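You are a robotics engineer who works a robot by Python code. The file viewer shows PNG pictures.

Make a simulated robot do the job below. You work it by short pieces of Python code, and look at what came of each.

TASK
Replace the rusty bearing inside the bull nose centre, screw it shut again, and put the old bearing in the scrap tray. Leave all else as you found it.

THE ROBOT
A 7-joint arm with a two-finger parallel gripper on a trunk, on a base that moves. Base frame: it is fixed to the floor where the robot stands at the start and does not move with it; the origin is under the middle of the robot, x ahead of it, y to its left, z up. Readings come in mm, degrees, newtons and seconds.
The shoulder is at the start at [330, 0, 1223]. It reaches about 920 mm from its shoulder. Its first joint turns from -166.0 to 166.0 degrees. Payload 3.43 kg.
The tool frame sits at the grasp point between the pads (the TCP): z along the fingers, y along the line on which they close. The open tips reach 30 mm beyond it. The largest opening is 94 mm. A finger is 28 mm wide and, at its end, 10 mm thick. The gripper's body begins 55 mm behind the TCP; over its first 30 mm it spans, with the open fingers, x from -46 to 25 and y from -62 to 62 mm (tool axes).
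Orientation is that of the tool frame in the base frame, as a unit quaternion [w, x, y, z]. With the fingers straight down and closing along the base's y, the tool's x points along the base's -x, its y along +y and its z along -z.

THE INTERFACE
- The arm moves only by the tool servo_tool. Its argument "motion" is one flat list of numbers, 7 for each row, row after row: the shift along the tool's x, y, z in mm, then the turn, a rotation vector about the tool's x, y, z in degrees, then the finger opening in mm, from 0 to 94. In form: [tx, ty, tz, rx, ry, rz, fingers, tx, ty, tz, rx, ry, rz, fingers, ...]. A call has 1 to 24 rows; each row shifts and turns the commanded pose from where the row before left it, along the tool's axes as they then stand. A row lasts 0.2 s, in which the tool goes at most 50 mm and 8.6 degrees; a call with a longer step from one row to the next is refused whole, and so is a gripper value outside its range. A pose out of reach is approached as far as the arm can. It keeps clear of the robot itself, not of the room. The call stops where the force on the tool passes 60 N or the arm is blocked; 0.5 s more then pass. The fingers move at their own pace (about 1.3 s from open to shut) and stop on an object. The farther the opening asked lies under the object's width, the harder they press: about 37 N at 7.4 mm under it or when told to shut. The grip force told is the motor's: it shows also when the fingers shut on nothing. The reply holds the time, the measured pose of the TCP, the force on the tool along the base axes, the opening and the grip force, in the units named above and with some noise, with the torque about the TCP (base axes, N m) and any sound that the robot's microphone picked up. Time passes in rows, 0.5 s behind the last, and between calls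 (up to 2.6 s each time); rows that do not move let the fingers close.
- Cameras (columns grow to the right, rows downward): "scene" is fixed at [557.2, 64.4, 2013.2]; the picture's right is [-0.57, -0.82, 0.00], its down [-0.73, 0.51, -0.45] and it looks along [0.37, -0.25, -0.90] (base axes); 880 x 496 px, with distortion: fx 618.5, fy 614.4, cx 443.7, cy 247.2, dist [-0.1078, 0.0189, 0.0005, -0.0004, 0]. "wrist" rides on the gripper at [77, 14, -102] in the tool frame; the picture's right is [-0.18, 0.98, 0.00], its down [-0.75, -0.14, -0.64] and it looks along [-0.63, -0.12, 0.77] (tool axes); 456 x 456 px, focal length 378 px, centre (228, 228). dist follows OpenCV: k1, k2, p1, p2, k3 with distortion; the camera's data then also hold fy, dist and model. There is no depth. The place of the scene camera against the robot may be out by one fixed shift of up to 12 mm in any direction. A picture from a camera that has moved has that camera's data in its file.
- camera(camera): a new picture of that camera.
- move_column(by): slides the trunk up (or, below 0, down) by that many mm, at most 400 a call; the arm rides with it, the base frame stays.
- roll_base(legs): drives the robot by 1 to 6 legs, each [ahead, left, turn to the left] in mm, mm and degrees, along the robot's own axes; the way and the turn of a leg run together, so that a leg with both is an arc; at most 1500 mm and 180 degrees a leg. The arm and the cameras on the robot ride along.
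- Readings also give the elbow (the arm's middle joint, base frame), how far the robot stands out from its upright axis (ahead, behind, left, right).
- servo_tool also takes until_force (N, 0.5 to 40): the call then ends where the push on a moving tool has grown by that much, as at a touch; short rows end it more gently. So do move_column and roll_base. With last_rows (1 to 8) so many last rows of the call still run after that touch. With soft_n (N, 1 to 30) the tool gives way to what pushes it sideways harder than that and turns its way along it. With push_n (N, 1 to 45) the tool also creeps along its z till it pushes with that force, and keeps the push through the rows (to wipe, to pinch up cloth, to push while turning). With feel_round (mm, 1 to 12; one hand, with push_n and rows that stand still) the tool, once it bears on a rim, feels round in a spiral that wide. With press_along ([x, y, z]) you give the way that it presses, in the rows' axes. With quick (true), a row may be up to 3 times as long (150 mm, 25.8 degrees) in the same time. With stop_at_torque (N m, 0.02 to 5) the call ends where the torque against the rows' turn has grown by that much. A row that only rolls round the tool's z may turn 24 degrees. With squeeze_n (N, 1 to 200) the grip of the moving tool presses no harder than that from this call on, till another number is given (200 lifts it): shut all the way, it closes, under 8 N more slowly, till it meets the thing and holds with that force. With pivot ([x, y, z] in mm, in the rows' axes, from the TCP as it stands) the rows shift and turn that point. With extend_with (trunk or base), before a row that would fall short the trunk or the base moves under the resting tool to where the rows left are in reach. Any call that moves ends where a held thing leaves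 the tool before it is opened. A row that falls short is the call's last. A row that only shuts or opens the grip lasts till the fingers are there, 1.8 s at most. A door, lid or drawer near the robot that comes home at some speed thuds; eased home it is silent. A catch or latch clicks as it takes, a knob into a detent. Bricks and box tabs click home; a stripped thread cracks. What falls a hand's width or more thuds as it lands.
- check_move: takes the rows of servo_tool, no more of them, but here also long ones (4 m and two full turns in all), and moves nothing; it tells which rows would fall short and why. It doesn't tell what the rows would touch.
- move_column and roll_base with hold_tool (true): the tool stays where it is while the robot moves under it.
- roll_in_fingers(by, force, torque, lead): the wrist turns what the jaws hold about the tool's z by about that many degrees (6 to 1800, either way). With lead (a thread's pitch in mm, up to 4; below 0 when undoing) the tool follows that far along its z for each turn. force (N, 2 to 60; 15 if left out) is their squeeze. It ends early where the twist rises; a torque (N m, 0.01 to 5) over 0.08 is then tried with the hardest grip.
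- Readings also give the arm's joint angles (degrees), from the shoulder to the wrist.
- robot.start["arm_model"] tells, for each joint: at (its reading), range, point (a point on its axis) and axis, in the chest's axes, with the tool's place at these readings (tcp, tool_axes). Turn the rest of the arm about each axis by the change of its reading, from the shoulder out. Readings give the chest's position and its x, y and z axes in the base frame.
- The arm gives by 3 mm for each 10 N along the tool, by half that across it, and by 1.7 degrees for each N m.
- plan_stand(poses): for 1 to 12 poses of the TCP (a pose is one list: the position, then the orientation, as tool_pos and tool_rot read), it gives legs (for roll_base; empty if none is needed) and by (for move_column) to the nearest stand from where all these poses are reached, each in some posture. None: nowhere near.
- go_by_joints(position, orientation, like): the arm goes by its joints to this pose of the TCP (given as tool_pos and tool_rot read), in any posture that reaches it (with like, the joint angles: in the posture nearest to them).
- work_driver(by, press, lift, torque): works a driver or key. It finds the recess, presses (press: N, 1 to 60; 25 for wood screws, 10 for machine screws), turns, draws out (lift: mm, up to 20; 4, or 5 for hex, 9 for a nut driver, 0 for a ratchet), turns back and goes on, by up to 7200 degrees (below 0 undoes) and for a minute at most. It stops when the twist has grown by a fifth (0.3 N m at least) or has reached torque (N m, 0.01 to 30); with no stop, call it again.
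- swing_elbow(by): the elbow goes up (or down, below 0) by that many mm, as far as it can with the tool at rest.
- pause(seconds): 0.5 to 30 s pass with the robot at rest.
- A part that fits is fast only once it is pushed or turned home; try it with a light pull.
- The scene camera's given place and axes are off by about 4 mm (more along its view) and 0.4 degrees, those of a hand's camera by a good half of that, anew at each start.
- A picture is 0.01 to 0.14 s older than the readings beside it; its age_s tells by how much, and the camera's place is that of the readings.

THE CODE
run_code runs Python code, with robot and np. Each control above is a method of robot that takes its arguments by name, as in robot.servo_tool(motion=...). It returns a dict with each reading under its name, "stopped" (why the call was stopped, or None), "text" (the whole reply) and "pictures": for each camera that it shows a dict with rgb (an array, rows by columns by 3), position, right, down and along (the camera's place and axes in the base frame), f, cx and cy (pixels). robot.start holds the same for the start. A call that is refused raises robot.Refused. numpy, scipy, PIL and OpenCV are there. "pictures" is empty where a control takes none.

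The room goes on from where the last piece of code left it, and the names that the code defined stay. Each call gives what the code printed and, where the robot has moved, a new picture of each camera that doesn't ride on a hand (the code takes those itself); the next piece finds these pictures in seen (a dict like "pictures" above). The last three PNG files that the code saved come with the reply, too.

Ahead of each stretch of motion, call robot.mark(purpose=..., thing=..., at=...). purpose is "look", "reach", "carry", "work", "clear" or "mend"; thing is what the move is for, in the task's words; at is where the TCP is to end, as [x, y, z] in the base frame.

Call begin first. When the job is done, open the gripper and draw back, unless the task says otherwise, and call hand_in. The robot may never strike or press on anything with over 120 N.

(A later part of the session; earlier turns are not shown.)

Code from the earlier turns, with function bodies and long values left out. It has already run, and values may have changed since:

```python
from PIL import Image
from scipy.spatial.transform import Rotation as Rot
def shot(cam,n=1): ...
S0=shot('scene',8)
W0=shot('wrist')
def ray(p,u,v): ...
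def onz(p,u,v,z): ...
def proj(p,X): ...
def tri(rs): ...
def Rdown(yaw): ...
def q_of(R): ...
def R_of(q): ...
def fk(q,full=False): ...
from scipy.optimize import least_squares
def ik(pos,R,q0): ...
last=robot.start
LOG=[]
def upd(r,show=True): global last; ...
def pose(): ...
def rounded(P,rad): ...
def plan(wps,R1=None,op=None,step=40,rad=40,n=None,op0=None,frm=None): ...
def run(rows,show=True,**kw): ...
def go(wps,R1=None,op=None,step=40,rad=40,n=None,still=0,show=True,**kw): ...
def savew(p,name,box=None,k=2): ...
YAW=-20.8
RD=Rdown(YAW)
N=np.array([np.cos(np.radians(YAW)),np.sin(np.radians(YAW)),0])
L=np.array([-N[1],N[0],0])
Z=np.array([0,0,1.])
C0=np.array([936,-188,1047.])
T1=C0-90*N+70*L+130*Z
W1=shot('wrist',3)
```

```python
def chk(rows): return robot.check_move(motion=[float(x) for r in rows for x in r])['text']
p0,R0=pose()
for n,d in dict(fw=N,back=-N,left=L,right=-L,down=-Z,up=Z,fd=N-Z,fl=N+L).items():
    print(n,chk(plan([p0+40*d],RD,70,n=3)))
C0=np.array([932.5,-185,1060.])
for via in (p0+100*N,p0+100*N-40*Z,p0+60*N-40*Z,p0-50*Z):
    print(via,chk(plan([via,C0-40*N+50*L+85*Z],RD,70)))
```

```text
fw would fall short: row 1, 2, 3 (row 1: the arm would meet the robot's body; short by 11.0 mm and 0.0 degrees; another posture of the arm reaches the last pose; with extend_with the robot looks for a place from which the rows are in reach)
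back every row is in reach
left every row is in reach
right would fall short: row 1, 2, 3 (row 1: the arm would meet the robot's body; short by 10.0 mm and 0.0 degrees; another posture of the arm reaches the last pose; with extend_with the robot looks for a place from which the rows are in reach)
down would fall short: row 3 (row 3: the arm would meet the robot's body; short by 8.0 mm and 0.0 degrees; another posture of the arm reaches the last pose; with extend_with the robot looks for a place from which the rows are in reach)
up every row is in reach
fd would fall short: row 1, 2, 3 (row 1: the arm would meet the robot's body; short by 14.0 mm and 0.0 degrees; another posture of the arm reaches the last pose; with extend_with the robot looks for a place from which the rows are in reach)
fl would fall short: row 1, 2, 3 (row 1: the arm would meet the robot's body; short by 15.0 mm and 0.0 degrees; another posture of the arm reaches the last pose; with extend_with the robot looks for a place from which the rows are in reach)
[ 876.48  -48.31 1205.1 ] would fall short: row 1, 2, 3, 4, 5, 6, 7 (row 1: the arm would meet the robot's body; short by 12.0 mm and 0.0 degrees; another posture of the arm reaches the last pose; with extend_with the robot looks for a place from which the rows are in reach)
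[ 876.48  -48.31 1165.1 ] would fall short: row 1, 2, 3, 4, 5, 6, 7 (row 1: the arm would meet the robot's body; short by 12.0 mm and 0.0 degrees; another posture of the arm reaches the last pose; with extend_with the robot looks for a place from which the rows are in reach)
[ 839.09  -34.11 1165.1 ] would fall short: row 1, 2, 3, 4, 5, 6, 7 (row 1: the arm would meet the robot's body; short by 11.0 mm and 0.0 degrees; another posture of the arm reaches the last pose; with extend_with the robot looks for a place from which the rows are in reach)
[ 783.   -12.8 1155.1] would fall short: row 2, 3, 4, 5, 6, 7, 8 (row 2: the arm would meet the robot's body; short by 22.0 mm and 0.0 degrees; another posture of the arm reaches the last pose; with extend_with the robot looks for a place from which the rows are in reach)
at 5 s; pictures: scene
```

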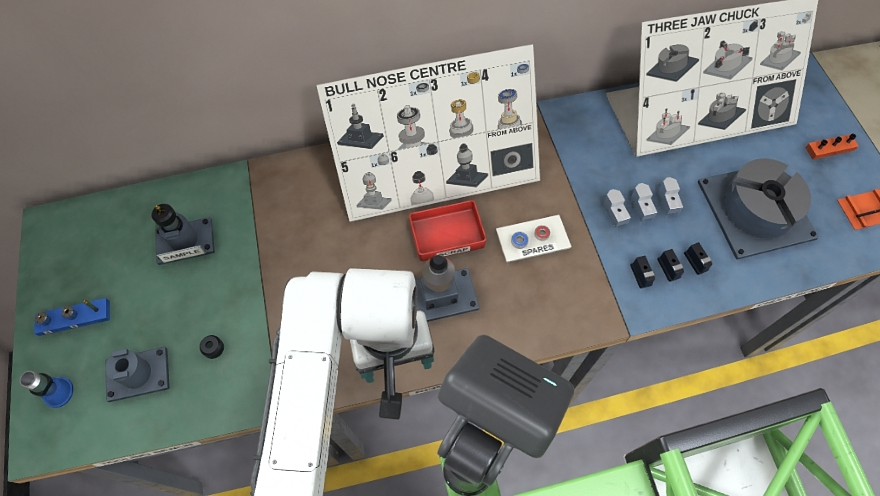

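```python
upd(robot.swing_elbow(by=-90))
T2=C0-40*N+50*L+85*Z
for T in (T2,C0+60*Z):
    print(T,chk(plan([T],RD,70)))
```

```text
clock: 5.7
tool_pos: [783.5, -12.9, 1204.6]
tool_rot: [0.0, 0.179, 0.984, 0.0]
ft_force: [0.3, 0.3, 0.3]
wrist_torque: [-0.01, 0.02, 0.01]
opening: 69.9
grasp_force: 0.0
joint angles: [-98.1, 99.7, 83.1, 114.4, -101.7, -92.2, -17.2]
elbow: [542.2, 210.5, 1393.0]
out of reach, approached as far as the arm can: row 1
trunk travel left (down, up): [-518.0, 92.0]
robot x, y, heading: [118.2, -23.9, -20.9]
stands out: [679.0, 450.0, 437.0, 336.0]
chest position: [426.2, -137.0, 1322.2]
chest axes: [[0.9355, -0.3533, -0.0001], [0.3533, 0.9355, -0.0001], [0.0002, 0.0001, 1.0]] 

[ 912.86 -124.05 1145.  ] would fall short: row 1, 2, 3, 4, 5, 6, 7 (row 1: the arm would meet the robot's body; short by 11.0 mm and 0.0 degrees; another posture of the arm reaches the last pose; with extend_with the robot looks for a place from which the rows are in reach)
[ 932.5 -185.  1120. ] would fall short: row 1, 2, 3, 4, 5, 6, 7, 8, 9 (row 1: the arm would meet the robot's body; short by 11.0 mm and 0.0 degrees; another posture of the arm reaches the last pose; with extend_with the robot looks for a place from which the rows are in reach)
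at 6 s; pictures: scene
```

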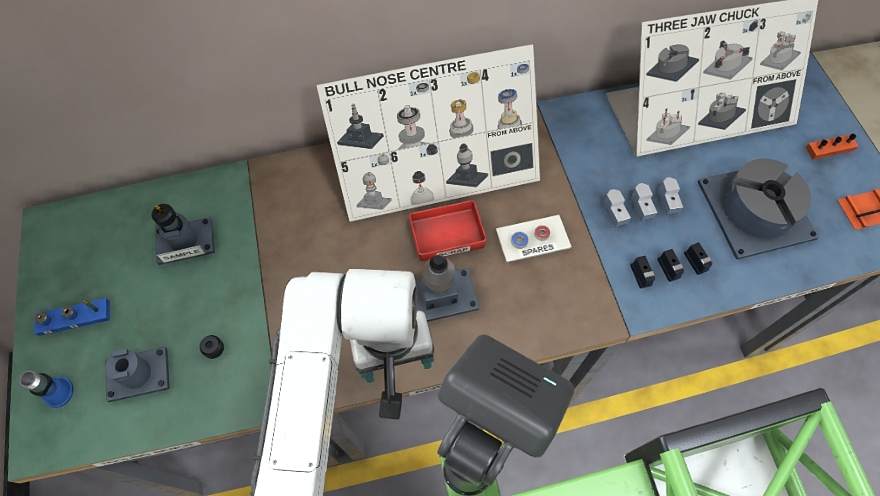

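```python
p0,R0=pose()
def longrows(P,op=70,Rs=None):
    rows=[];pp,Rp=pose()
    for i,p in enumerate(P):
        R=RD if Rs is None else Rs[i]
        rows.append(list(Rp.inv().apply(p-pp))+list(np.degrees((Rp.inv()*R).as_rotvec()))+[op]);pp,Rp=p,R
    return rows
import re
def short(t): return re.sub(r'; with extend_with.*','',t)
tests={
'up':[p0+z*Z for z in (20,40,60,80,100,150,200)],
'down':[p0-z*Z for z in (10,20,30,40,60,100,150,200)],
'back,down':[p0-30*N]+[p0-30*N-z*Z for z in (40,80,120,160,200)],
'back,down60,T':[p0-30*N,p0-30*N-60*Z,T2],
'back,down120,T':[p0-30*N,p0-30*N-120*Z,T2-60*Z,T2],
'back,down200,T':[p0-30*N,p0-30*N-200*Z,T2-140*Z,T2],
'left,down60,T':[p0+40*L-60*Z,T2],
'up30,T':[p0+30*Z,T2+90*Z,T2],
'up60,T':[p0+60*Z,T2+120*Z,T2],
'tiny':[p0+k*N for k in (1,2,3,4,6,8)],
}
for k,P in tests.items(): print(k,':',short(chk(longrows(P))))
```

```text
up : every row is in reach
down : would fall short: row 4, 5, 6, 7, 8 (row 4: the arm would meet the robot's body; short by 9.0 mm and 0.0 degrees; another posture of the arm reaches the last pose
back,down : every row is in reach
back,down60,T : would fall short: row 3 (row 3: the arm would meet the robot's body; short by 173.0 mm and 0.0 degrees; another posture of the arm reaches the last pose
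back,down120,T : every row is in reach
back,down200,T : every row is in reach
left,down60,T : would fall short: row 2 (row 2: the arm would meet the robot's body; short by 175.0 mm and 0.0 degrees; another posture of the arm reaches the last pose
up30,T : would fall short: row 2, 3 (row 2: the arm would meet the robot's body; short by 170.0 mm and 0.0 degrees; another posture of the arm reaches the last pose
up60,T : would fall short: row 2, 3 (row 2: the arm would meet the robot's body; short by 169.0 mm and 0.0 degrees; another posture of the arm reaches the last pose
tiny : every row is in reach
at 6 s; pictures: scene
```

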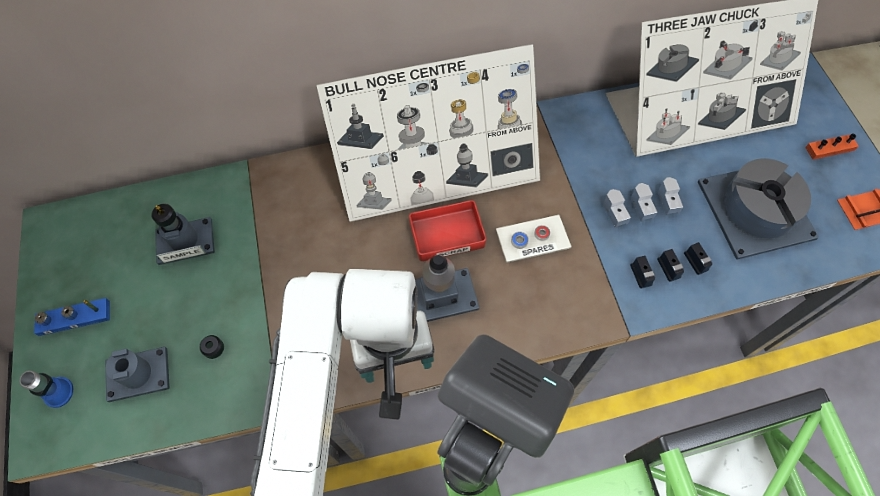

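```python
T2=C0-55*N+50*L+60*Z
for b in (5,10,20):
  for d in (70,85,100,120):
    via=p0-b*N-d*Z
    print(b,d,short(chk(plan([via,T2],RD,70,rad=30)))[:90])
P=[p0-20*N-120*Z,T2,C0+60*Z,C0,C0+80*Z,np.array([850,-330,1100.]),np.array([850,-330,905.]),np.array([850,-330,1100.]),C0+60*Z,np.array([1030,-290,1100.]),np.array([1030,-290,910.]),np.array([942,-395,980.]),np.array([942,-395,905.]),np.array([942,-395,1100.]),C0+60*Z,np.array([960,-30,1100.]),np.array([960,-30,905.])]
print(chk(longrows(P)))
```

```text
5 70 would fall short: row 3 (row 3: the arm would meet the robot's body; short by 33.0 mm and 
5 85 every row is in reach
5 100 would fall short: row 4 (row 4: the arm would meet the robot's body; short by 30.0 mm and 
5 120 would fall short: row 5 (row 5: the arm would meet the robot's body; short by 39.0 mm and 
10 70 would fall short: row 4 (row 4: the arm would meet the robot's body; short by 36.0 mm and 
10 85 would fall short: row 4 (row 4: the arm would meet the robot's body; short by 39.0 mm and 
10 100 would fall short: row 4 (row 4: the arm would meet the robot's body; short by 20.0 mm and 
10 120 every row is in reach
20 70 would fall short: row 4 (row 4: the arm would meet the robot's body; short by 39.0 mm and 
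20 85 would fall short: row 4 (row 4: the arm would meet the robot's body; short by 18.0 mm and 
20 100 would fall short: row 5 (row 5: the arm would meet the robot's body; short by 39.0 mm and 
20 120 every row is in reach
would fall short: row 2 (row 2: the arm would meet the robot's body; short by 153.0 mm and 0.0 degrees; another posture of the arm reaches the last pose; with extend_with the robot looks for a place from which the rows are in reach)
at 6 s; pictures: scene
```

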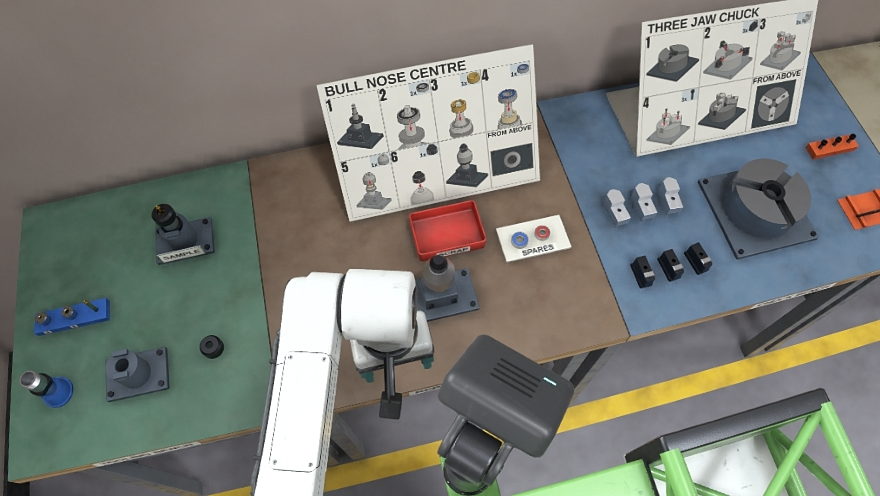

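```python
for b in (15,25):
  for d in (110,120,130,140,150):
    v1=p0-b*N-d*Z; v2=v1+0.55*(T2-v1)*[1,1,0]
    print(b,d,short(chk(plan([v1,v2,T2],RD,70,rad=30)))[:90])
```

```text
15 110 would fall short: row 5 (row 5: the arm would meet the robot's body; short by 40.0 mm and 
15 120 every row is in reach
15 130 every row is in reach
15 140 every row is in reach
15 150 every row is in reach
25 110 every row is in reach
25 120 would fall short: row 6 (row 6: the arm would meet the robot's body; short by 37.0 mm and 
25 130 every row is in reach
25 140 every row is in reach
25 150 every row is in reach
at 6 s; pictures: scene
```

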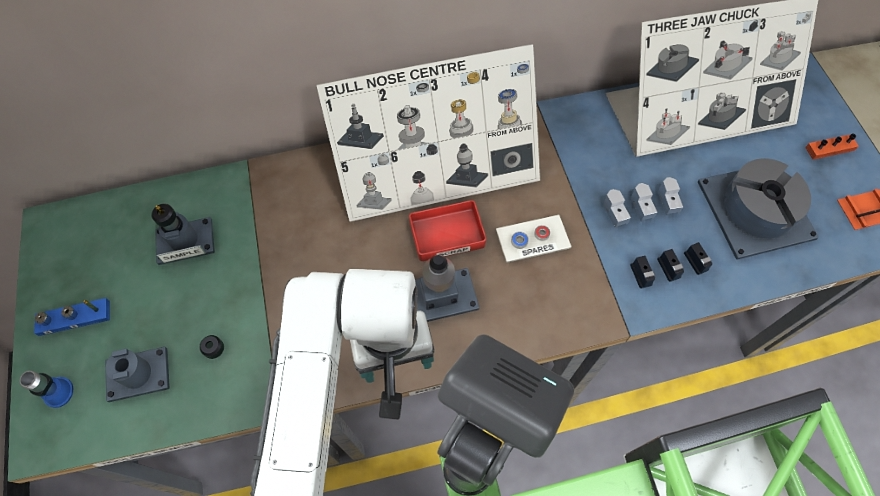

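```python
T2=C0-55*N+25*L+50*Z
v1=p0-15*N-135*Z; v2=v1+0.55*(T2-v1)*[1,1,0]
rows=plan([v1,v2,T2],RD,70,rad=30); t=chk(rows); print(t)
if t.startswith('every'):
    run(rows)
    W2=shot('wrist',3); savew(W2,'w.png',k=3)
```

```text
every row is in reach
clock: 8.1
tool_pos: [890.1, -143.3, 1109.5]
tool_rot: [-0.001, 0.179, 0.984, 0.0]
ft_force: [0.1, 0.7, -0.1]
wrist_torque: [0.03, 0.05, -0.01]
opening: 69.9
grasp_force: 0.0
joint angles: [-70.2, 81.4, 82.5, 98.7, -82.6, -98.7, -27.5]
elbow: [692.4, 118.5, 1272.1]
joints allow a turn about the tool's z of: [20.0, -150.0]
trunk travel left (down, up): [-518.0, 92.0]
robot x, y, heading: [118.2, -23.9, -20.9]
stands out: [843.0, 450.0, 408.0, 336.0]
chest position: [426.2, -137.0, 1321.7]
chest axes: [[0.9355, -0.3532, -0.0002], [0.3532, 0.9355, -0.0001], [0.0002, 0.0, 1.0]]
at 8 s; pictures: scene, w.png
```

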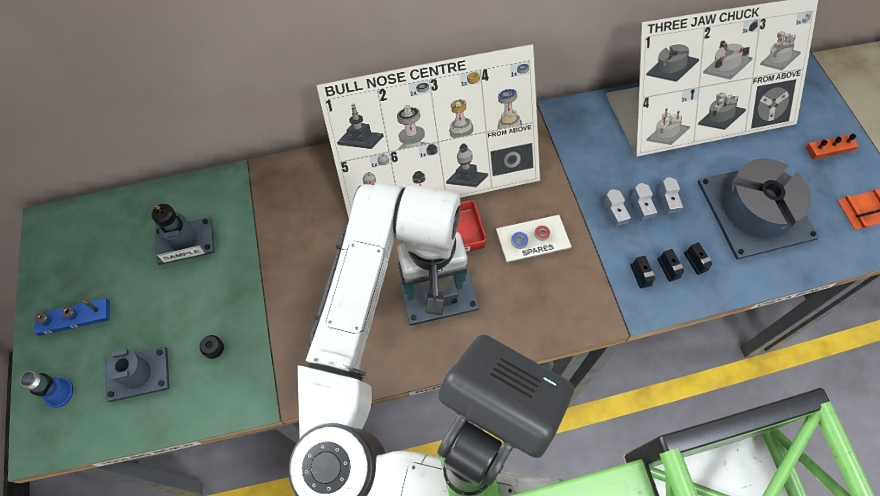

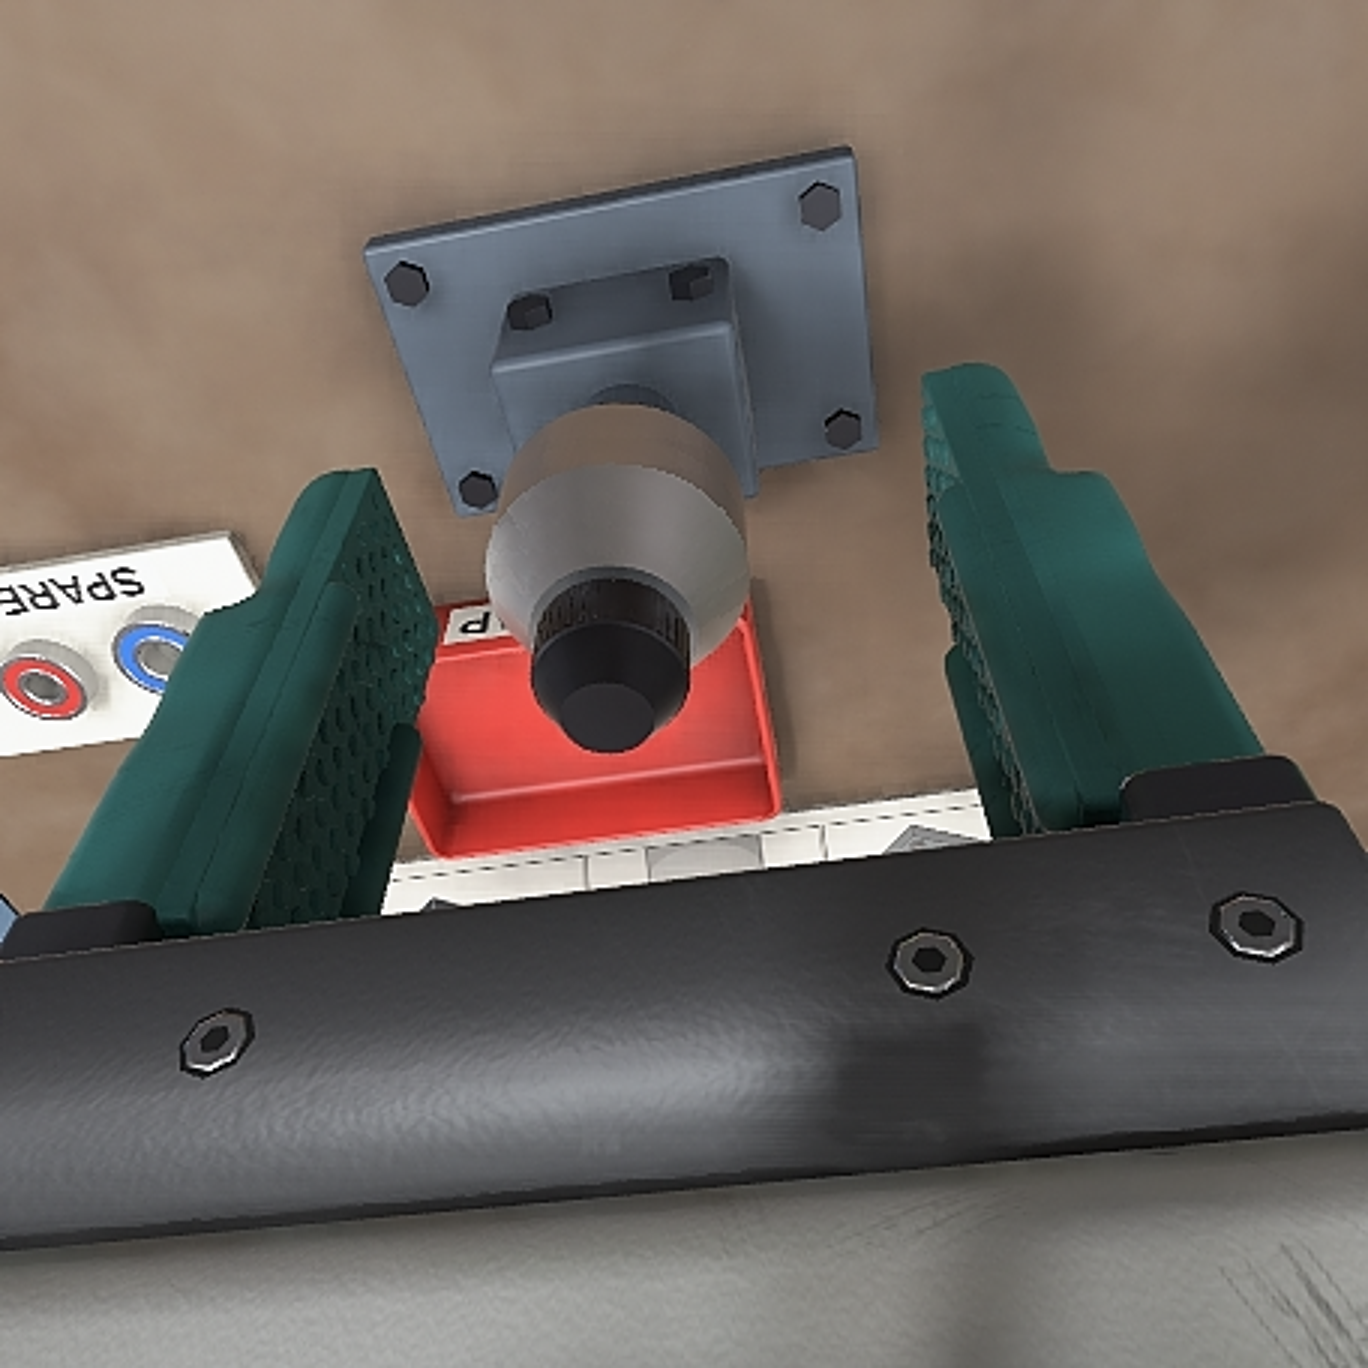

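```python
def gam(p,g=0.6):
    q=dict(p); q['rgb']=(255*(p['rgb']/255.)**g).astype(np.uint8); return q
savew(gam(W2),'w.png',box=(150,120,270,260),k=9)
F={'bFL':[(W2,820/3,207/3),(W1,120+737/8,150+190/8),(S0,395+225/12,245+867/12)],
'bBL':[(W2,843/3,430/3),(W1,120+816/8,150+523/8),(S0,395+133/12,245+491/12)],
'bFR':[(W2,406/3,285/3),(S0,395+935/12,245+703/12)],
'bBR':[(W2,477/3,491/3),(S0,395+827/12,245+335/12)],
'cap':[(W2,607/3,717/3),(W1,120+307/8,150+1146/8),(S0,395+517/12,245+180/12)],
'red':[(W2,42/3,688/3),(S0,385+1103/7,190+294/7)],
'blue':[(W2,158/3,657/3),(S0,385+945/7,190+343/7)],
'plFL':[(W2,851/3,146/3),(W1,120+790/8,150+80/8),(S0,395+180/12,245+970/12)]}
for k,v in F.items():
    rs=[ray(*x) for x in v]
    print(k,tri(rs)[0],np.round(tri(rs)[1],1), tri(rs[:2])[0],np.round(tri(rs[:2])[1],1))
```

```text
bFL [ 922.86 -121.77  899.78] [1.9 0.8 2.6] [ 924.83 -123.57  896.84] [0.3 0.3]
bBL [ 982.75 -144.38  904.94] [1.9 0.5 2.1] [ 986.28 -146.95  899.44] [0.2 0.2]
bFR [ 880.87 -229.18  902.21] [2.2 2.2] [ 880.87 -229.18  902.21] [2.2 2.2]
bBR [ 937.82 -247.22  916.6 ] [1.1 1.1] [ 937.82 -247.22  916.6 ] [1.1 1.1]
cap [ 931.04 -184.88 1061.64] [1.1 0.6 0.7] [ 935.53 -189.26 1055.77] [0.1 0.1]
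red [ 925.8  -436.28  903.31] [1.5 1.5] [ 925.8  -436.28  903.31] [1.5 1.5]
blue [ 937.13 -386.84  906.83] [0.5 0.5] [ 937.13 -386.84  906.83] [0.5 0.5]
plFL [ 917.41 -108.58  885.16] [1.9 1.2 2.8] [ 918.91 -110.05  883.63] [0.6 0.6]
at 8 s; pictures: w.png
```

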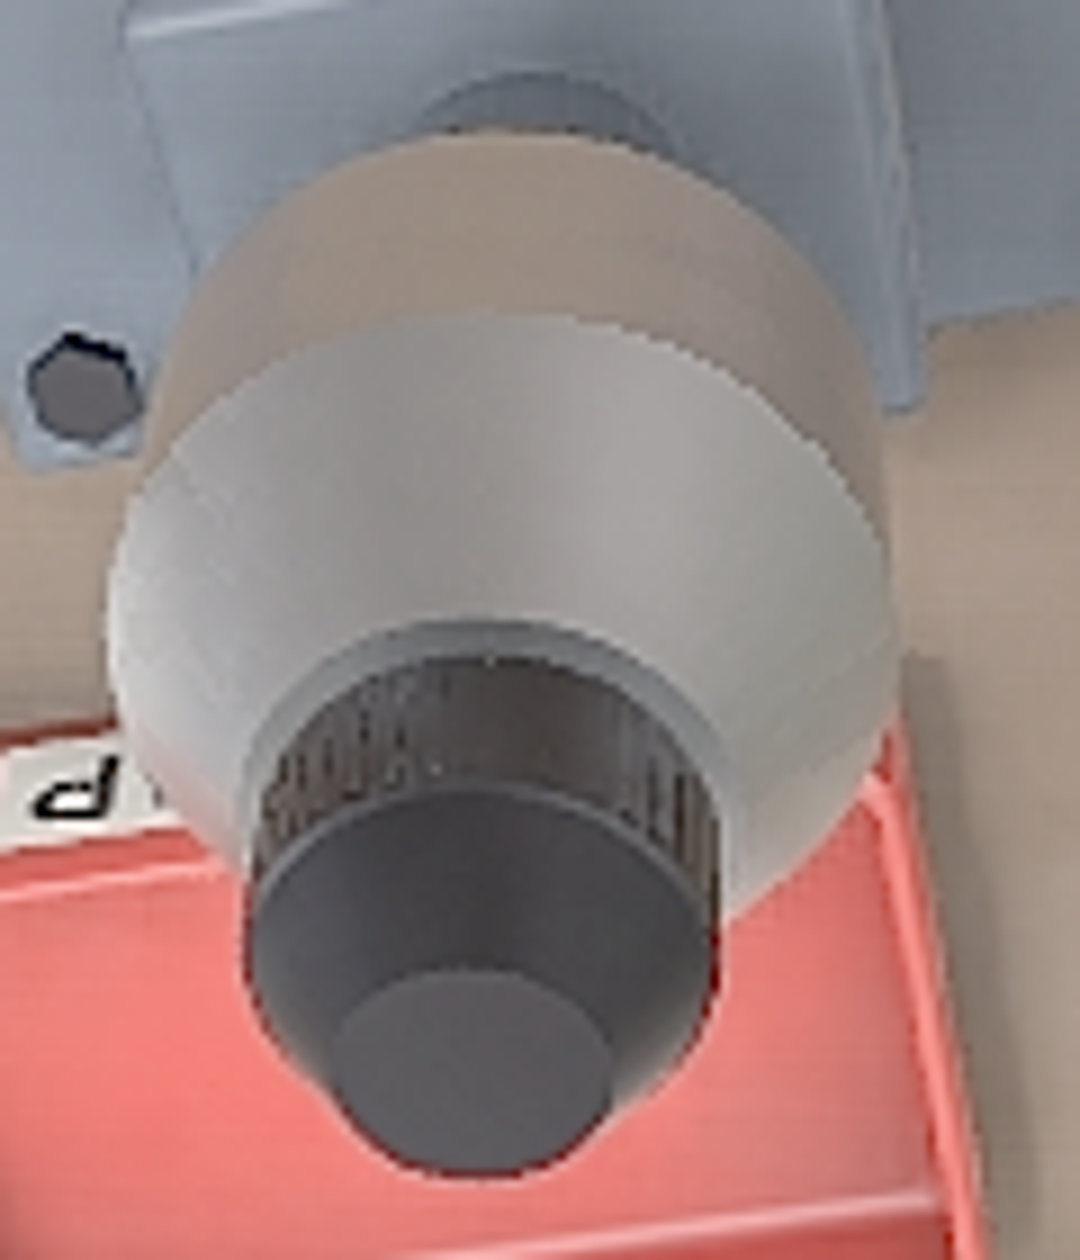

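```python
B=np.array([onz(W2,*F[k][0][1:],898) for k in ('bFL','bBL','bFR','bBR')]);print(B,B.mean(0))
C0=np.array([935,-189.5,1056.])
rows=plan([C0+45*Z],RD,60); t=chk(rows); print(t)
if t.startswith('every'):
    run(rows)
    W3=shot('wrist',3); savew(gam(W3,.75),'w.png',k=3)
```

```text
[[ 924.76 -123.34  898.  ]
 [ 987.27 -147.07  898.  ]
 [ 883.46 -232.35  898.  ]
 [ 946.21 -256.07  898.  ]] [ 935.43 -189.71  898.  ]
every row is in reach
clock: 9.3
tool_pos: [936.7, -190.0, 1104.5]
tool_rot: [-0.001, 0.183, 0.983, 0.0]
ft_force: [-0.6, 0.1, 0.4]
wrist_torque: [-0.01, -0.03, 0.0]
opening: 60.1
grasp_force: 0.1
joint angles: [-60.2, 81.2, 81.8, 87.6, -80.9, -97.9, -25.7]
elbow: [732.4, 70.0, 1269.7]
joints allow a turn about the tool's z of: [30.0, -150.0]
trunk travel left (down, up): [-518.0, 92.0]
robot x, y, heading: [118.2, -23.9, -20.9]
stands out: [900.0, 450.0, 376.0, 336.0]
chest position: [426.2, -137.0, 1321.7]
chest axes: [[0.9355, -0.3532, -0.0002], [0.3532, 0.9355, -0.0001], [0.0002, 0.0, 1.0]]
at 9 s; pictures: scene, w.png
```

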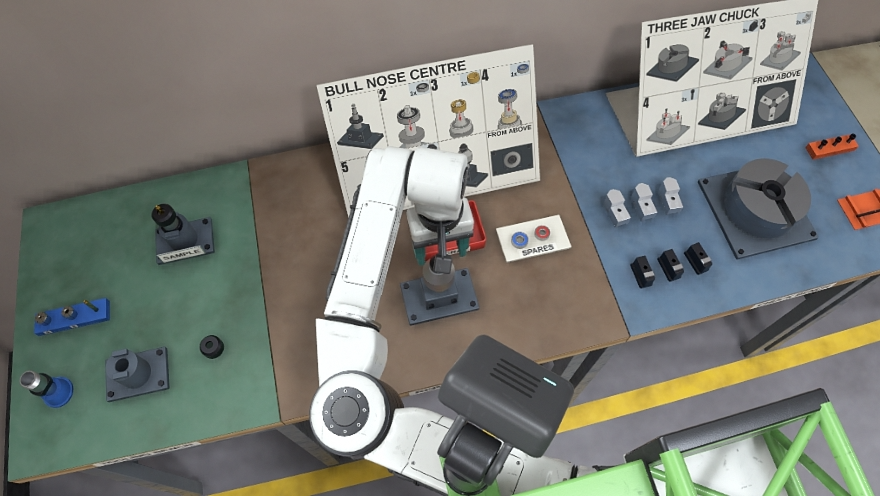

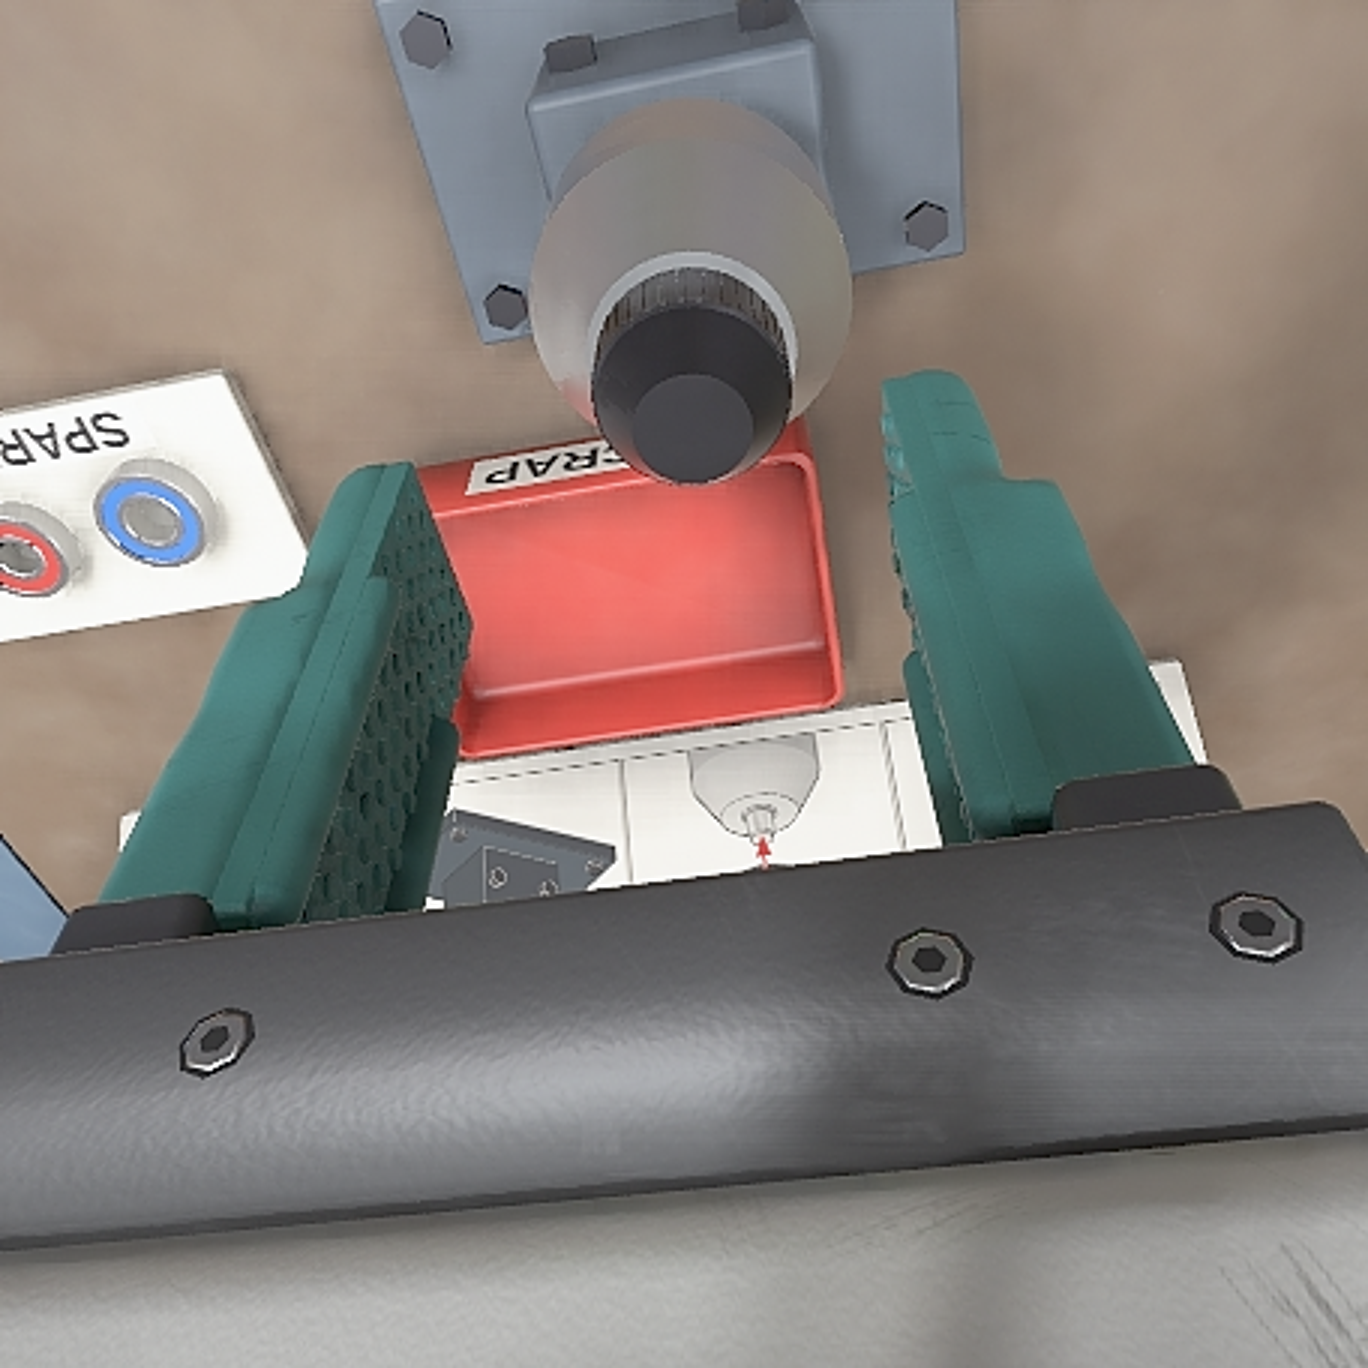

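```python
def camR(p): return np.stack([p['right'],p['down'],p['along']],1)
Rt0=R_of(robot.start['tool_rot'])
CT=Rt0.inv().apply(W0['position']-robot.start['tool_pos']); CR=Rt0.inv()*Rot.from_matrix(camR(W0))
def toolfrom(p):
    R=Rot.from_matrix(camR(p))*CR.inv(); return p['position']-R.apply(CT),R
print(CT)
for W in (W1,W2,W3):
    p,R=toolfrom(W); print(p,np.degrees((R*RD.inv()).as_rotvec()))
print(np.round(rows,2))
F['bBL'].append((W3,926/3,228/3));F['bFR'].append((W3,424/3,41/3));F['bBR'].append((W3,504/3,308/3));F['cap'].append((W3,693/3,429/3));F['blue'].append((W3,149/3,521/3))
for k,v in F.items():
    rs=[ray(*x) for x in v if x[0] is not S0]
    if len(rs)>1: print(k,tri(rs)[0],np.round(tri(rs)[1],1))
savew(gam(W3),'w.png',box=(165,25,295,170),k=9)
```

```text
[  77.9   12.7 -102.7]
[ 786.31  -14.28 1204.93] [0.02 0.22 0.26]
[ 891.45 -143.48 1111.13] [0.01 0.22 0.2 ]
[ 938.27 -189.06 1103.56] [ 0.09  0.23 -0.32]
[[-14.58  -6.86   2.1   -0.01  -0.03   0.05  60.  ]
 [-29.16 -13.69   4.21  -0.01  -0.06   0.09  60.  ]
 [-14.59  -6.82   2.12  -0.01  -0.03   0.05  60.  ]]
bFL [ 924.83 -123.57  896.84] [0.3 0.3]
bBL [ 988.01 -147.36  897.47] [0.5 0.8 1.1]
bFR [ 884.61 -233.3   894.34] [0.7 0.7]
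bBR [ 947.42 -256.7   895.84] [0.5 0.5]
cap [ 936.36 -189.41 1055.25] [0.3 0.6 0.9]
blue [ 943.46 -398.41  892.99] [1.3 1.3]
plFL [ 918.91 -110.05  883.63] [0.6 0.6]
at 9 s; pictures: w.png
```

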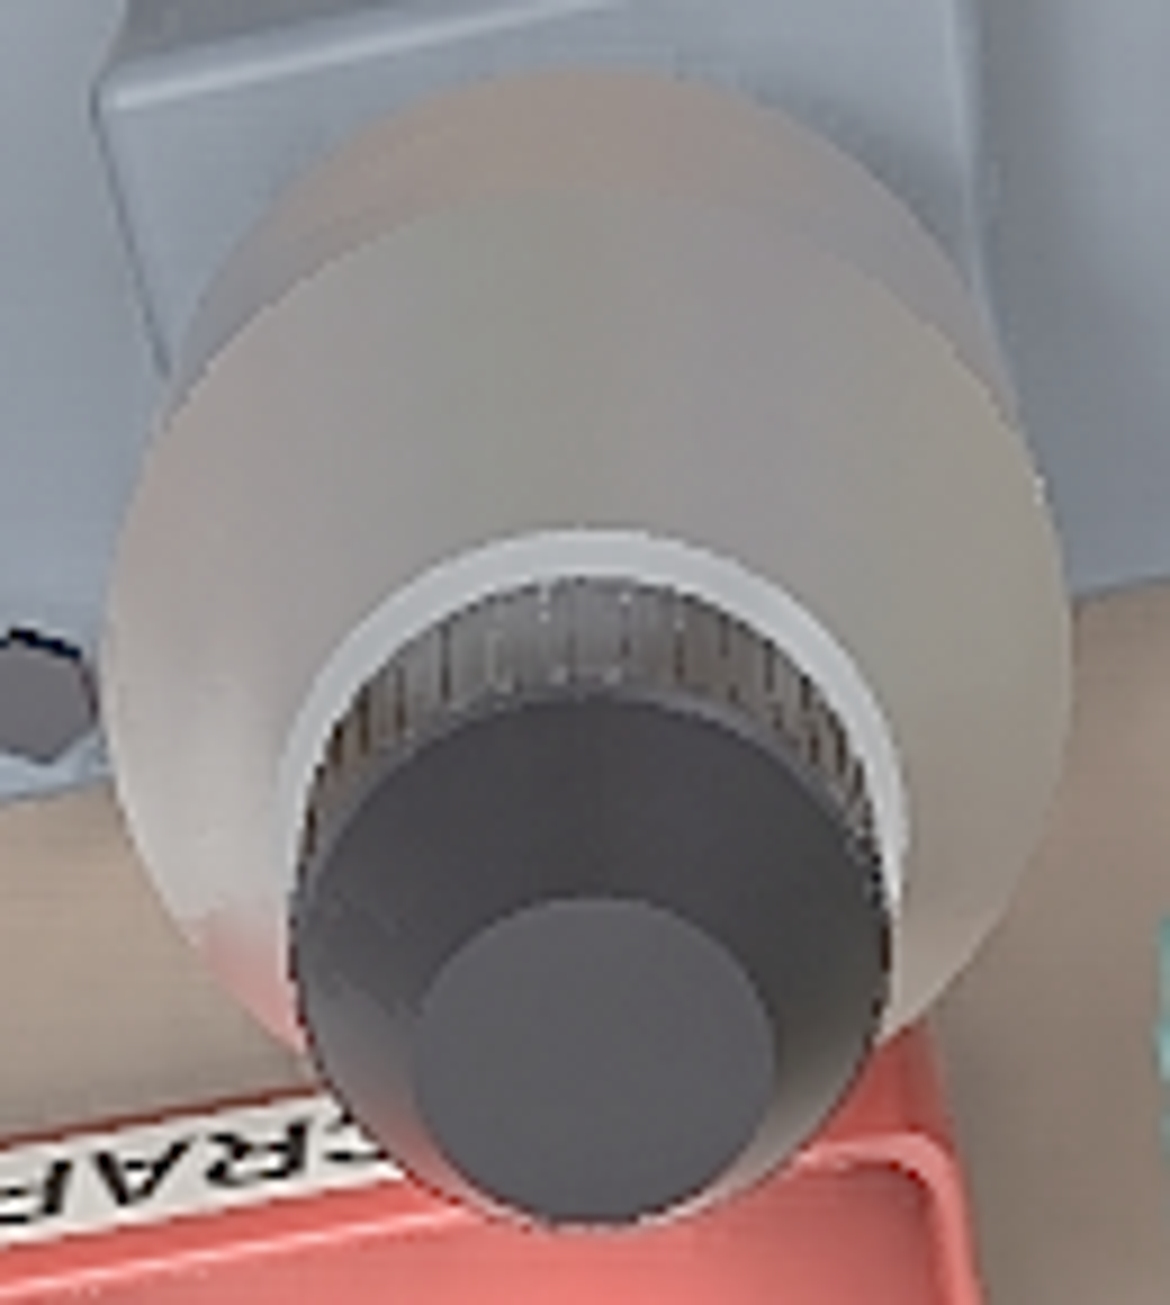

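```python
for i in range(6):
    W=shot('wrist'); p,R=toolfrom(W); print(W['position'],p,np.degrees((R*RD.inv()).as_rotvec()))
r=upd(robot.pause(seconds=0.5))
for i in range(2):
    W=shot('wrist'); p,R=toolfrom(W); print(W['position'],p,np.degrees((R*RD.inv()).as_rotvec()))
for r in [robot.start]+LOG:
    p,R=fk(r['joint angles']); A=np.array(r['chest axes']).T
    print(r['tool_pos'],A@p+r['chest position']-r['tool_pos'], r['tool_rot'])
```

```text
[ 870.6 -149.3 1206.6] [ 938.27 -189.06 1103.56] [ 0.09  0.23 -0.32]
[ 870.6 -149.3 1206.6] [ 938.27 -189.06 1103.56] [ 0.09  0.23 -0.32]
[ 870.6 -149.3 1206.6] [ 938.27 -189.06 1103.56] [ 0.09  0.23 -0.32]
[ 870.6 -149.3 1206.6] [ 938.27 -189.06 1103.56] [ 0.09  0.23 -0.32]
[ 870.6 -149.3 1206.6] [ 938.27 -189.06 1103.56] [ 0.09  0.23 -0.32]
[ 870.6 -149.3 1206.6] [ 938.27 -189.06 1103.56] [ 0.09  0.23 -0.32]
clock: 9.8
tool_pos: [936.7, -189.9, 1104.4]
tool_rot: [-0.001, 0.183, 0.983, 0.0]
ft_force: [0.2, 0.1, -0.6]
mean force: [0.4, -0.05, 0.23]
wrist_torque: [0.01, 0.0, 0.01]
opening: 60.1
grasp_force: 0.1
joint angles: [-60.3, 81.2, 81.8, 87.7, -80.9, -97.8, -25.8]
elbow: [734.5, 67.0, 1268.7]
trunk travel left (down, up): [-518.0, 92.0]
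robot x, y, heading: [118.2, -23.9, -20.9]
stands out: [900.0, 450.0, 376.0, 336.0]
chest position: [426.2, -137.1, 1321.7]
chest axes: [[0.9355, -0.3533, -0.0002], [0.3533, 0.9355, -0.0001], [0.0002, 0.0, 1.0]] 

[ 870.4 -149.2 1206.5] [ 938.18 -188.97 1103.54] [ 0.08  0.17 -0.32]
[ 870.4 -149.2 1206.5] [ 938.18 -188.97 1103.54] [ 0.08  0.17 -0.32]
[452.3, 307.0, 1250.7] [-0.11 -1.04  2.09] [0.0, 0.0, 1.0, 0.0]
[650.5, 105.9, 1250.3] [-0.21 -1.28  1.35] [-0.001, 0.18, 0.984, 0.001]
[649.7, 106.5, 1250.5] [-0.28 -0.75 -0.03] [0.0, 0.179, 0.984, 0.0]
[783.0, -12.8, 1205.1] [ 1.61  0.69 -0.09] [-0.001, 0.179, 0.984, 0.0]
[783.5, -12.9, 1204.6] [ 0.8   0.48 -0.06] [0.0, 0.179, 0.984, 0.0]
[890.1, -143.3, 1109.5] [0.04 0.85 1.36] [-0.001, 0.179, 0.984, 0.0]
[936.7, -190.0, 1104.5] [-0.86  1.   -0.73] [-0.001, 0.183, 0.983, 0.0]
[936.7, -189.9, 1104.4] [-0.89  1.03 -0.54] [-0.001, 0.183, 0.983, 0.0]
at 10 s; pictures: scene
```

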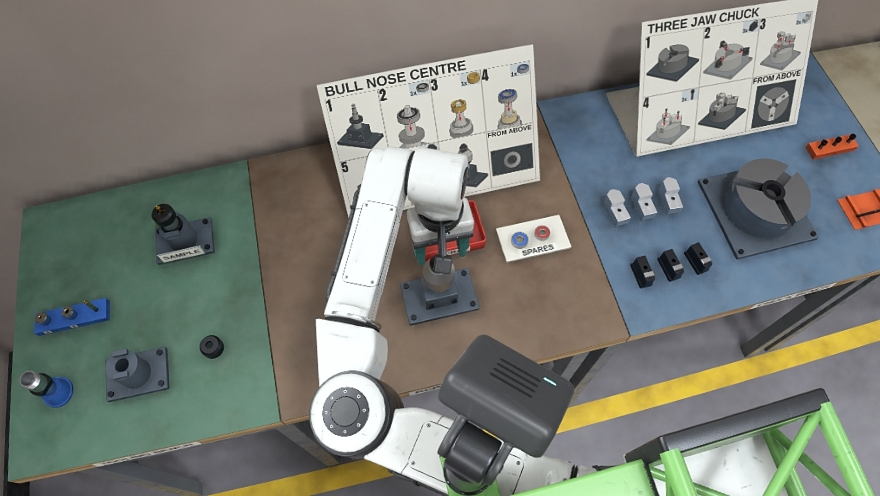

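```python
def tp(Pt,CTx=np.array([77,14,-102.])):
    c=CR.inv().apply(np.atleast_2d(Pt)-CTx); return c[:,:2]/c[:,2:]*377.7+228
from PIL import ImageDraw
tiles=[];boxes=[]
for W,o in ((W0,93.9),(W2,69.9),(W3,60.1)):
    for s in (-1,1):
        c=tp([0,s*o/2,28])[0]; b=(int(c[0])-25,int(c[1])-40,int(c[0])+25,int(c[1])+40); boxes.append(b)
        im=Image.fromarray(gam(W)['rgb']).crop(b).resize((450,720),Image.BICUBIC); d=ImageDraw.Draw(im)
        for x in (-14,0,14):
            u=(tp([x,s*o/2,30])[0]-b[:2])*9; d.ellipse([u[0]-3,u[1]-3,u[0]+3,u[1]+3],fill='yellow')
        tiles.append(np.array(im))
print(boxes)
Image.fromarray(np.vstack([np.hstack(tiles[0::2]),np.hstack(tiles[1::2])])).save('f.png')
```

```text
[(91, 146, 141, 226), (324, 108, 374, 188), (119, 142, 169, 222), (292, 113, 342, 193), (131, 140, 181, 220), (280, 115, 330, 195)]
at 10 s; pictures: f.png
```

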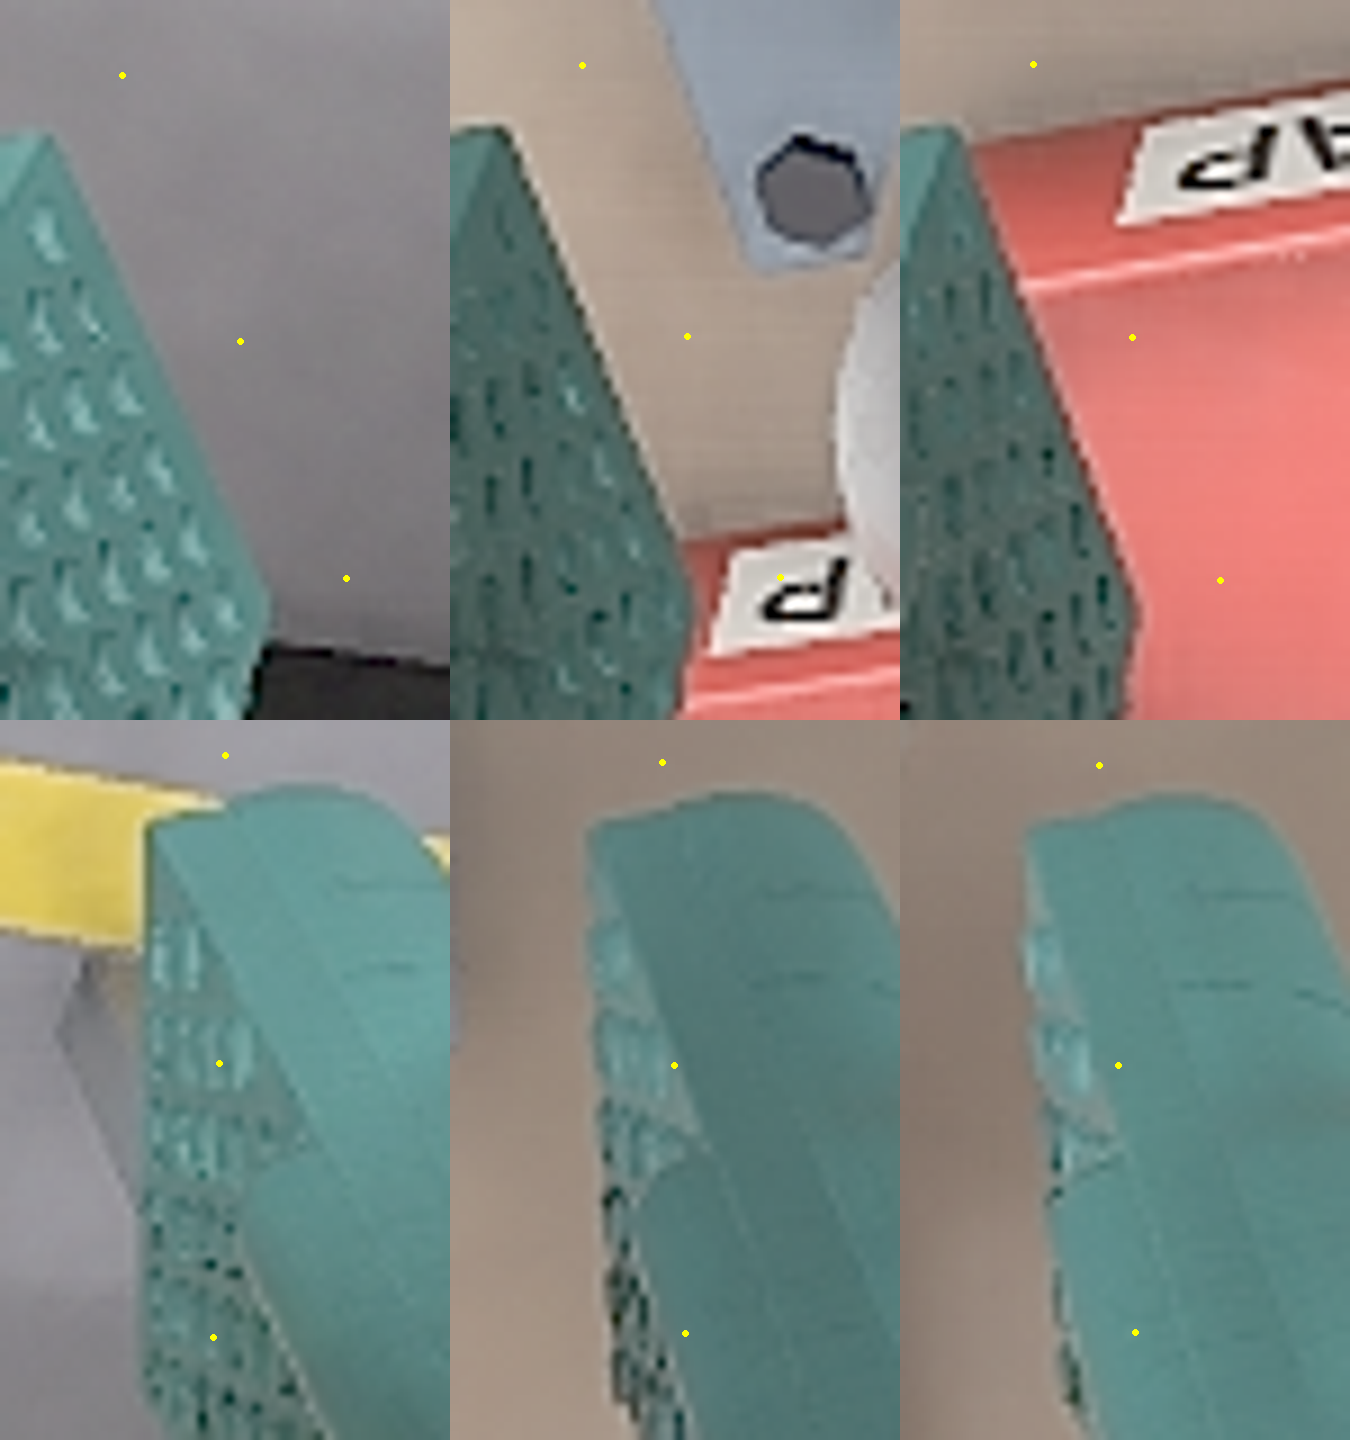

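```python
obs=[(93.9,-1,(47,127),(276,612)),(93.9,1,(145,100),(140,668)),(69.9,-1,(57,119),(248,608)),(69.9,1,(133,108),(162,668)),(60.1,-1,(55,117),(243,612)),(60.1,1,(123,110),(160,665))]
def f(x,free):
    res=[]
    for (o,s,a,b),bx in zip(obs,boxes):
        for xx,uv in ((x[3],a),(-x[3],b)):
            res+=list(tp([xx,s*(o/2+x[4]),30],x[:3])[0]-(np.array(uv)/9+bx[:2]))
    return np.r_[res,x[4]*(0.01 if free else 100)]
for free in (0,1):
    s=least_squares(f,[77,14,-102,13,0],args=(free,)); print(s.x,np.abs(s.fun).max())
CTf=s.x[:3]
# bundle test: which pose source is self-consistent
TP={id(W1):LOG[2],id(W2):LOG[4],id(W3):LOG[5]}
def fix(W,r,ct=None):
    q=dict(W); R=toolfrom(W)[1]; q['position']=np.array(r['tool_pos'])+R.apply(CTf if ct is None else ct); return q
for k,v in F.items():
    rs=[ray(fix(x[0],TP[id(x[0])]),*x[1:]) for x in v if x[0] is not S0]
    if len(rs)>1: print(k,tri(rs)[0],np.round(tri(rs)[1],1))
```

```text
[  77.93   17.63 -100.39   13.68    0.  ] 1.2979251975658883
[  78.41   17.74 -101.2    13.77    0.24] 1.30656670633482
bFL [ 925.47 -118.82  890.71] [0.6 0.6]
bBL [ 990.12 -143.24  890.17] [0.7 1.1 1.2]
bFR [ 885.2  -231.09  885.43] [0. 0.]
bBR [ 950.35 -256.21  884.03] [0. 0.]
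cap [ 938.49 -186.66 1049.1 ] [0.6 0.9 0.8]
blue [ 946.7  -403.59  879.74] [0.3 0.3]
plFL [ 919.54 -105.17  877.22] [0.9 0.9]
at 10 s; pictures: none, as the robot has not moved
```

```python
CT=np.array([77,14,-102.]); CTf=np.array([78.1,17.7,-100.7])
def cal(W):
    q=dict(W); p,R=toolfrom(W); q['position']=p+R.apply(CTf); q['tcp']=p; q['R']=R; return q
V1,V2,V3=cal(W1),cal(W2),cal(W3)
X,e=tri([ray(V1,120+307/8,150+1146/8),ray(V2,150+472/9,120+1073/9),ray(V3,165+594/9,25+1062/9)]);print(X,e,V3['tcp'])
def circ(c,z,r,n=90):
    a=np.linspace(0,2*np.pi,n); return np.stack([c[0]+r*np.cos(a),c[1]+r*np.sin(a),np.full(n,z)],1)
def P(box,k,pts): return [(box[0]+u/k,box[1]+v/k) for u,v in pts]
E={'top':[(V3,P((165,25),9,[(594,897),(412,1062),(777,1062),(594,1227)])),(V2,P((150,120),9,[(470,968),(330,1070),(614,1075),(475,1179)]))],
'knurltop':[(V3,P((165,25),9,[(590,688),(290,955),(893,955),(350,1115),(835,1115)])),(V2,P((150,120),9,[(485,783),(243,955),(722,960)])),(V1,P((120,150),8,[(322,1006),(197,1075),(441,1085)]))],
'knurlbot':[(V3,P((165,25),9,[(590,577),(400,645),(780,645),(325,735),(858,735)])),(V2,P((150,120),9,[(487,653),(300,730),(670,730)])),(V1,P((120,150),8,[(330,922),(230,960),(430,975)]))],
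'conetop':[(V3,P((165,25),9,[(592,529),(279,820),(908,820)])),(V2,P((150,120),9,[(487,617),(238,810),(735,815)]))],
'shoulder':[(V3,P((165,25),9,[(590,188),(104,660),(1073,650),(200,945),(965,965)])),(V2,P((150,120),9,[(505,313),(108,630),(897,650),(800,865)])),(V1,P((120,150),8,[(345,745),(558,880)]))],
'bottom':[(V3,P((165,25),9,[(590,70),(300,187),(880,185),(200,310),(985,320)])),(V2,P((150,120),9,[(520,131),(200,315),(850,335)])),(V1,P((120,150),8,[(365,613),(170,705),(555,720)]))]}
names=list(E)
def f(x):
    res=[]
    for i,k in enumerate(names):
        z,r=x[2+2*i:4+2*i]
        for V,pts in E[k]:
            for u,v in pts: res.append(np.linalg.norm(onz(V,u,v,z)[:2]-x[:2])-r)
    return res
s=least_squares(f,[936,-186,1054,9,1042,15,1028,15,1028,17,1000,28,975,28]); print(s.x[:2],np.std(s.fun))
for i,k in enumerate(names): print(k,s.x[2+2*i],2*s.x[3+2*i])
```

```text
[ 936.67 -185.55 1053.98] [np.float64(0.624948346965018), np.float64(0.2519017640307676), np.float64(0.876628000785649)] [ 936.97 -189.95 1104.27]
[ 937.13 -185.71] 0.6994739456826763
top 1053.8414579549321 17.733720749725396
knurltop 1043.6467020427501 30.867197226452976
knurlbot 1029.2024101211061 30.593964471105252
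conetop 1028.141801668285 34.17821779577001
shoulder 1008.5554327061146 56.95875096319941
bottom 982.0229517030654 57.1992713333547
at 10 s; pictures: none, as the robot has not moved
```

```python
AX=np.array([936.5,-185.6,0])
robot.mark(purpose='reach',thing='cap nut of the bull nose centre',at=[936.5,-185.6,1062])
rows=plan([AX+1088*Z,AX+1062*Z],Rdown(YAW-15),42,step=15,rad=15); t=chk(rows); print(t)
if t.startswith('every'):
    run(rows)
    V4=cal(shot('wrist',3)); print(V4['tcp'])
def over(V,circles,name,box=None,k=3,g=.7):
    box=box or (0,0,456,456)
    im=Image.fromarray(gam(V,g)['rgb']).crop(box); im=im.resize((im.width*k,im.height*k),Image.BICUBIC); d=ImageDraw.Draw(im)
    for c in circles:
        for u in (proj(V,c)-box[:2])*k: d.ellipse([u[0]-1,u[1]-1,u[0]+1,u[1]+1],fill='yellow')
    im.save(name)
over(V4,[circ(AX,1054,8.85),circ(AX,1043.6,15.3),circ(AX,1028.2,17),circ(AX,1008.6,28.4)],'w.png',box=(140,50,300,230),k=7)
```

```text
every row is in reach
clock: 11.6
tool_pos: [936.2, -184.6, 1061.1]
tool_rot: [0.002, 0.307, 0.952, -0.002]
ft_force: [0.5, -0.3, -0.2]
wrist_torque: [0.02, 0.01, -0.01]
opening: 41.9
grasp_force: 0.0
joint angles: [-61.4, 78.8, 85.8, 87.6, -78.6, -93.3, -10.3]
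elbow: [729.1, 69.4, 1254.5]
joints allow a turn about the tool's z of: [120.0, -170.0]
trunk travel left (down, up): [-518.0, 92.0]
robot x, y, heading: [118.2, -23.9, -20.9]
stands out: [893.0, 450.0, 377.0, 336.0]
chest position: [427.8, -139.1, 1322.1]
chest axes: [[0.9355, -0.3532, -0.0002], [0.3532, 0.9355, -0.0001], [0.0002, 0.0, 1.0]] 

[ 936.16 -185.78 1060.97]
at 12 s; pictures: scene, w.png
```

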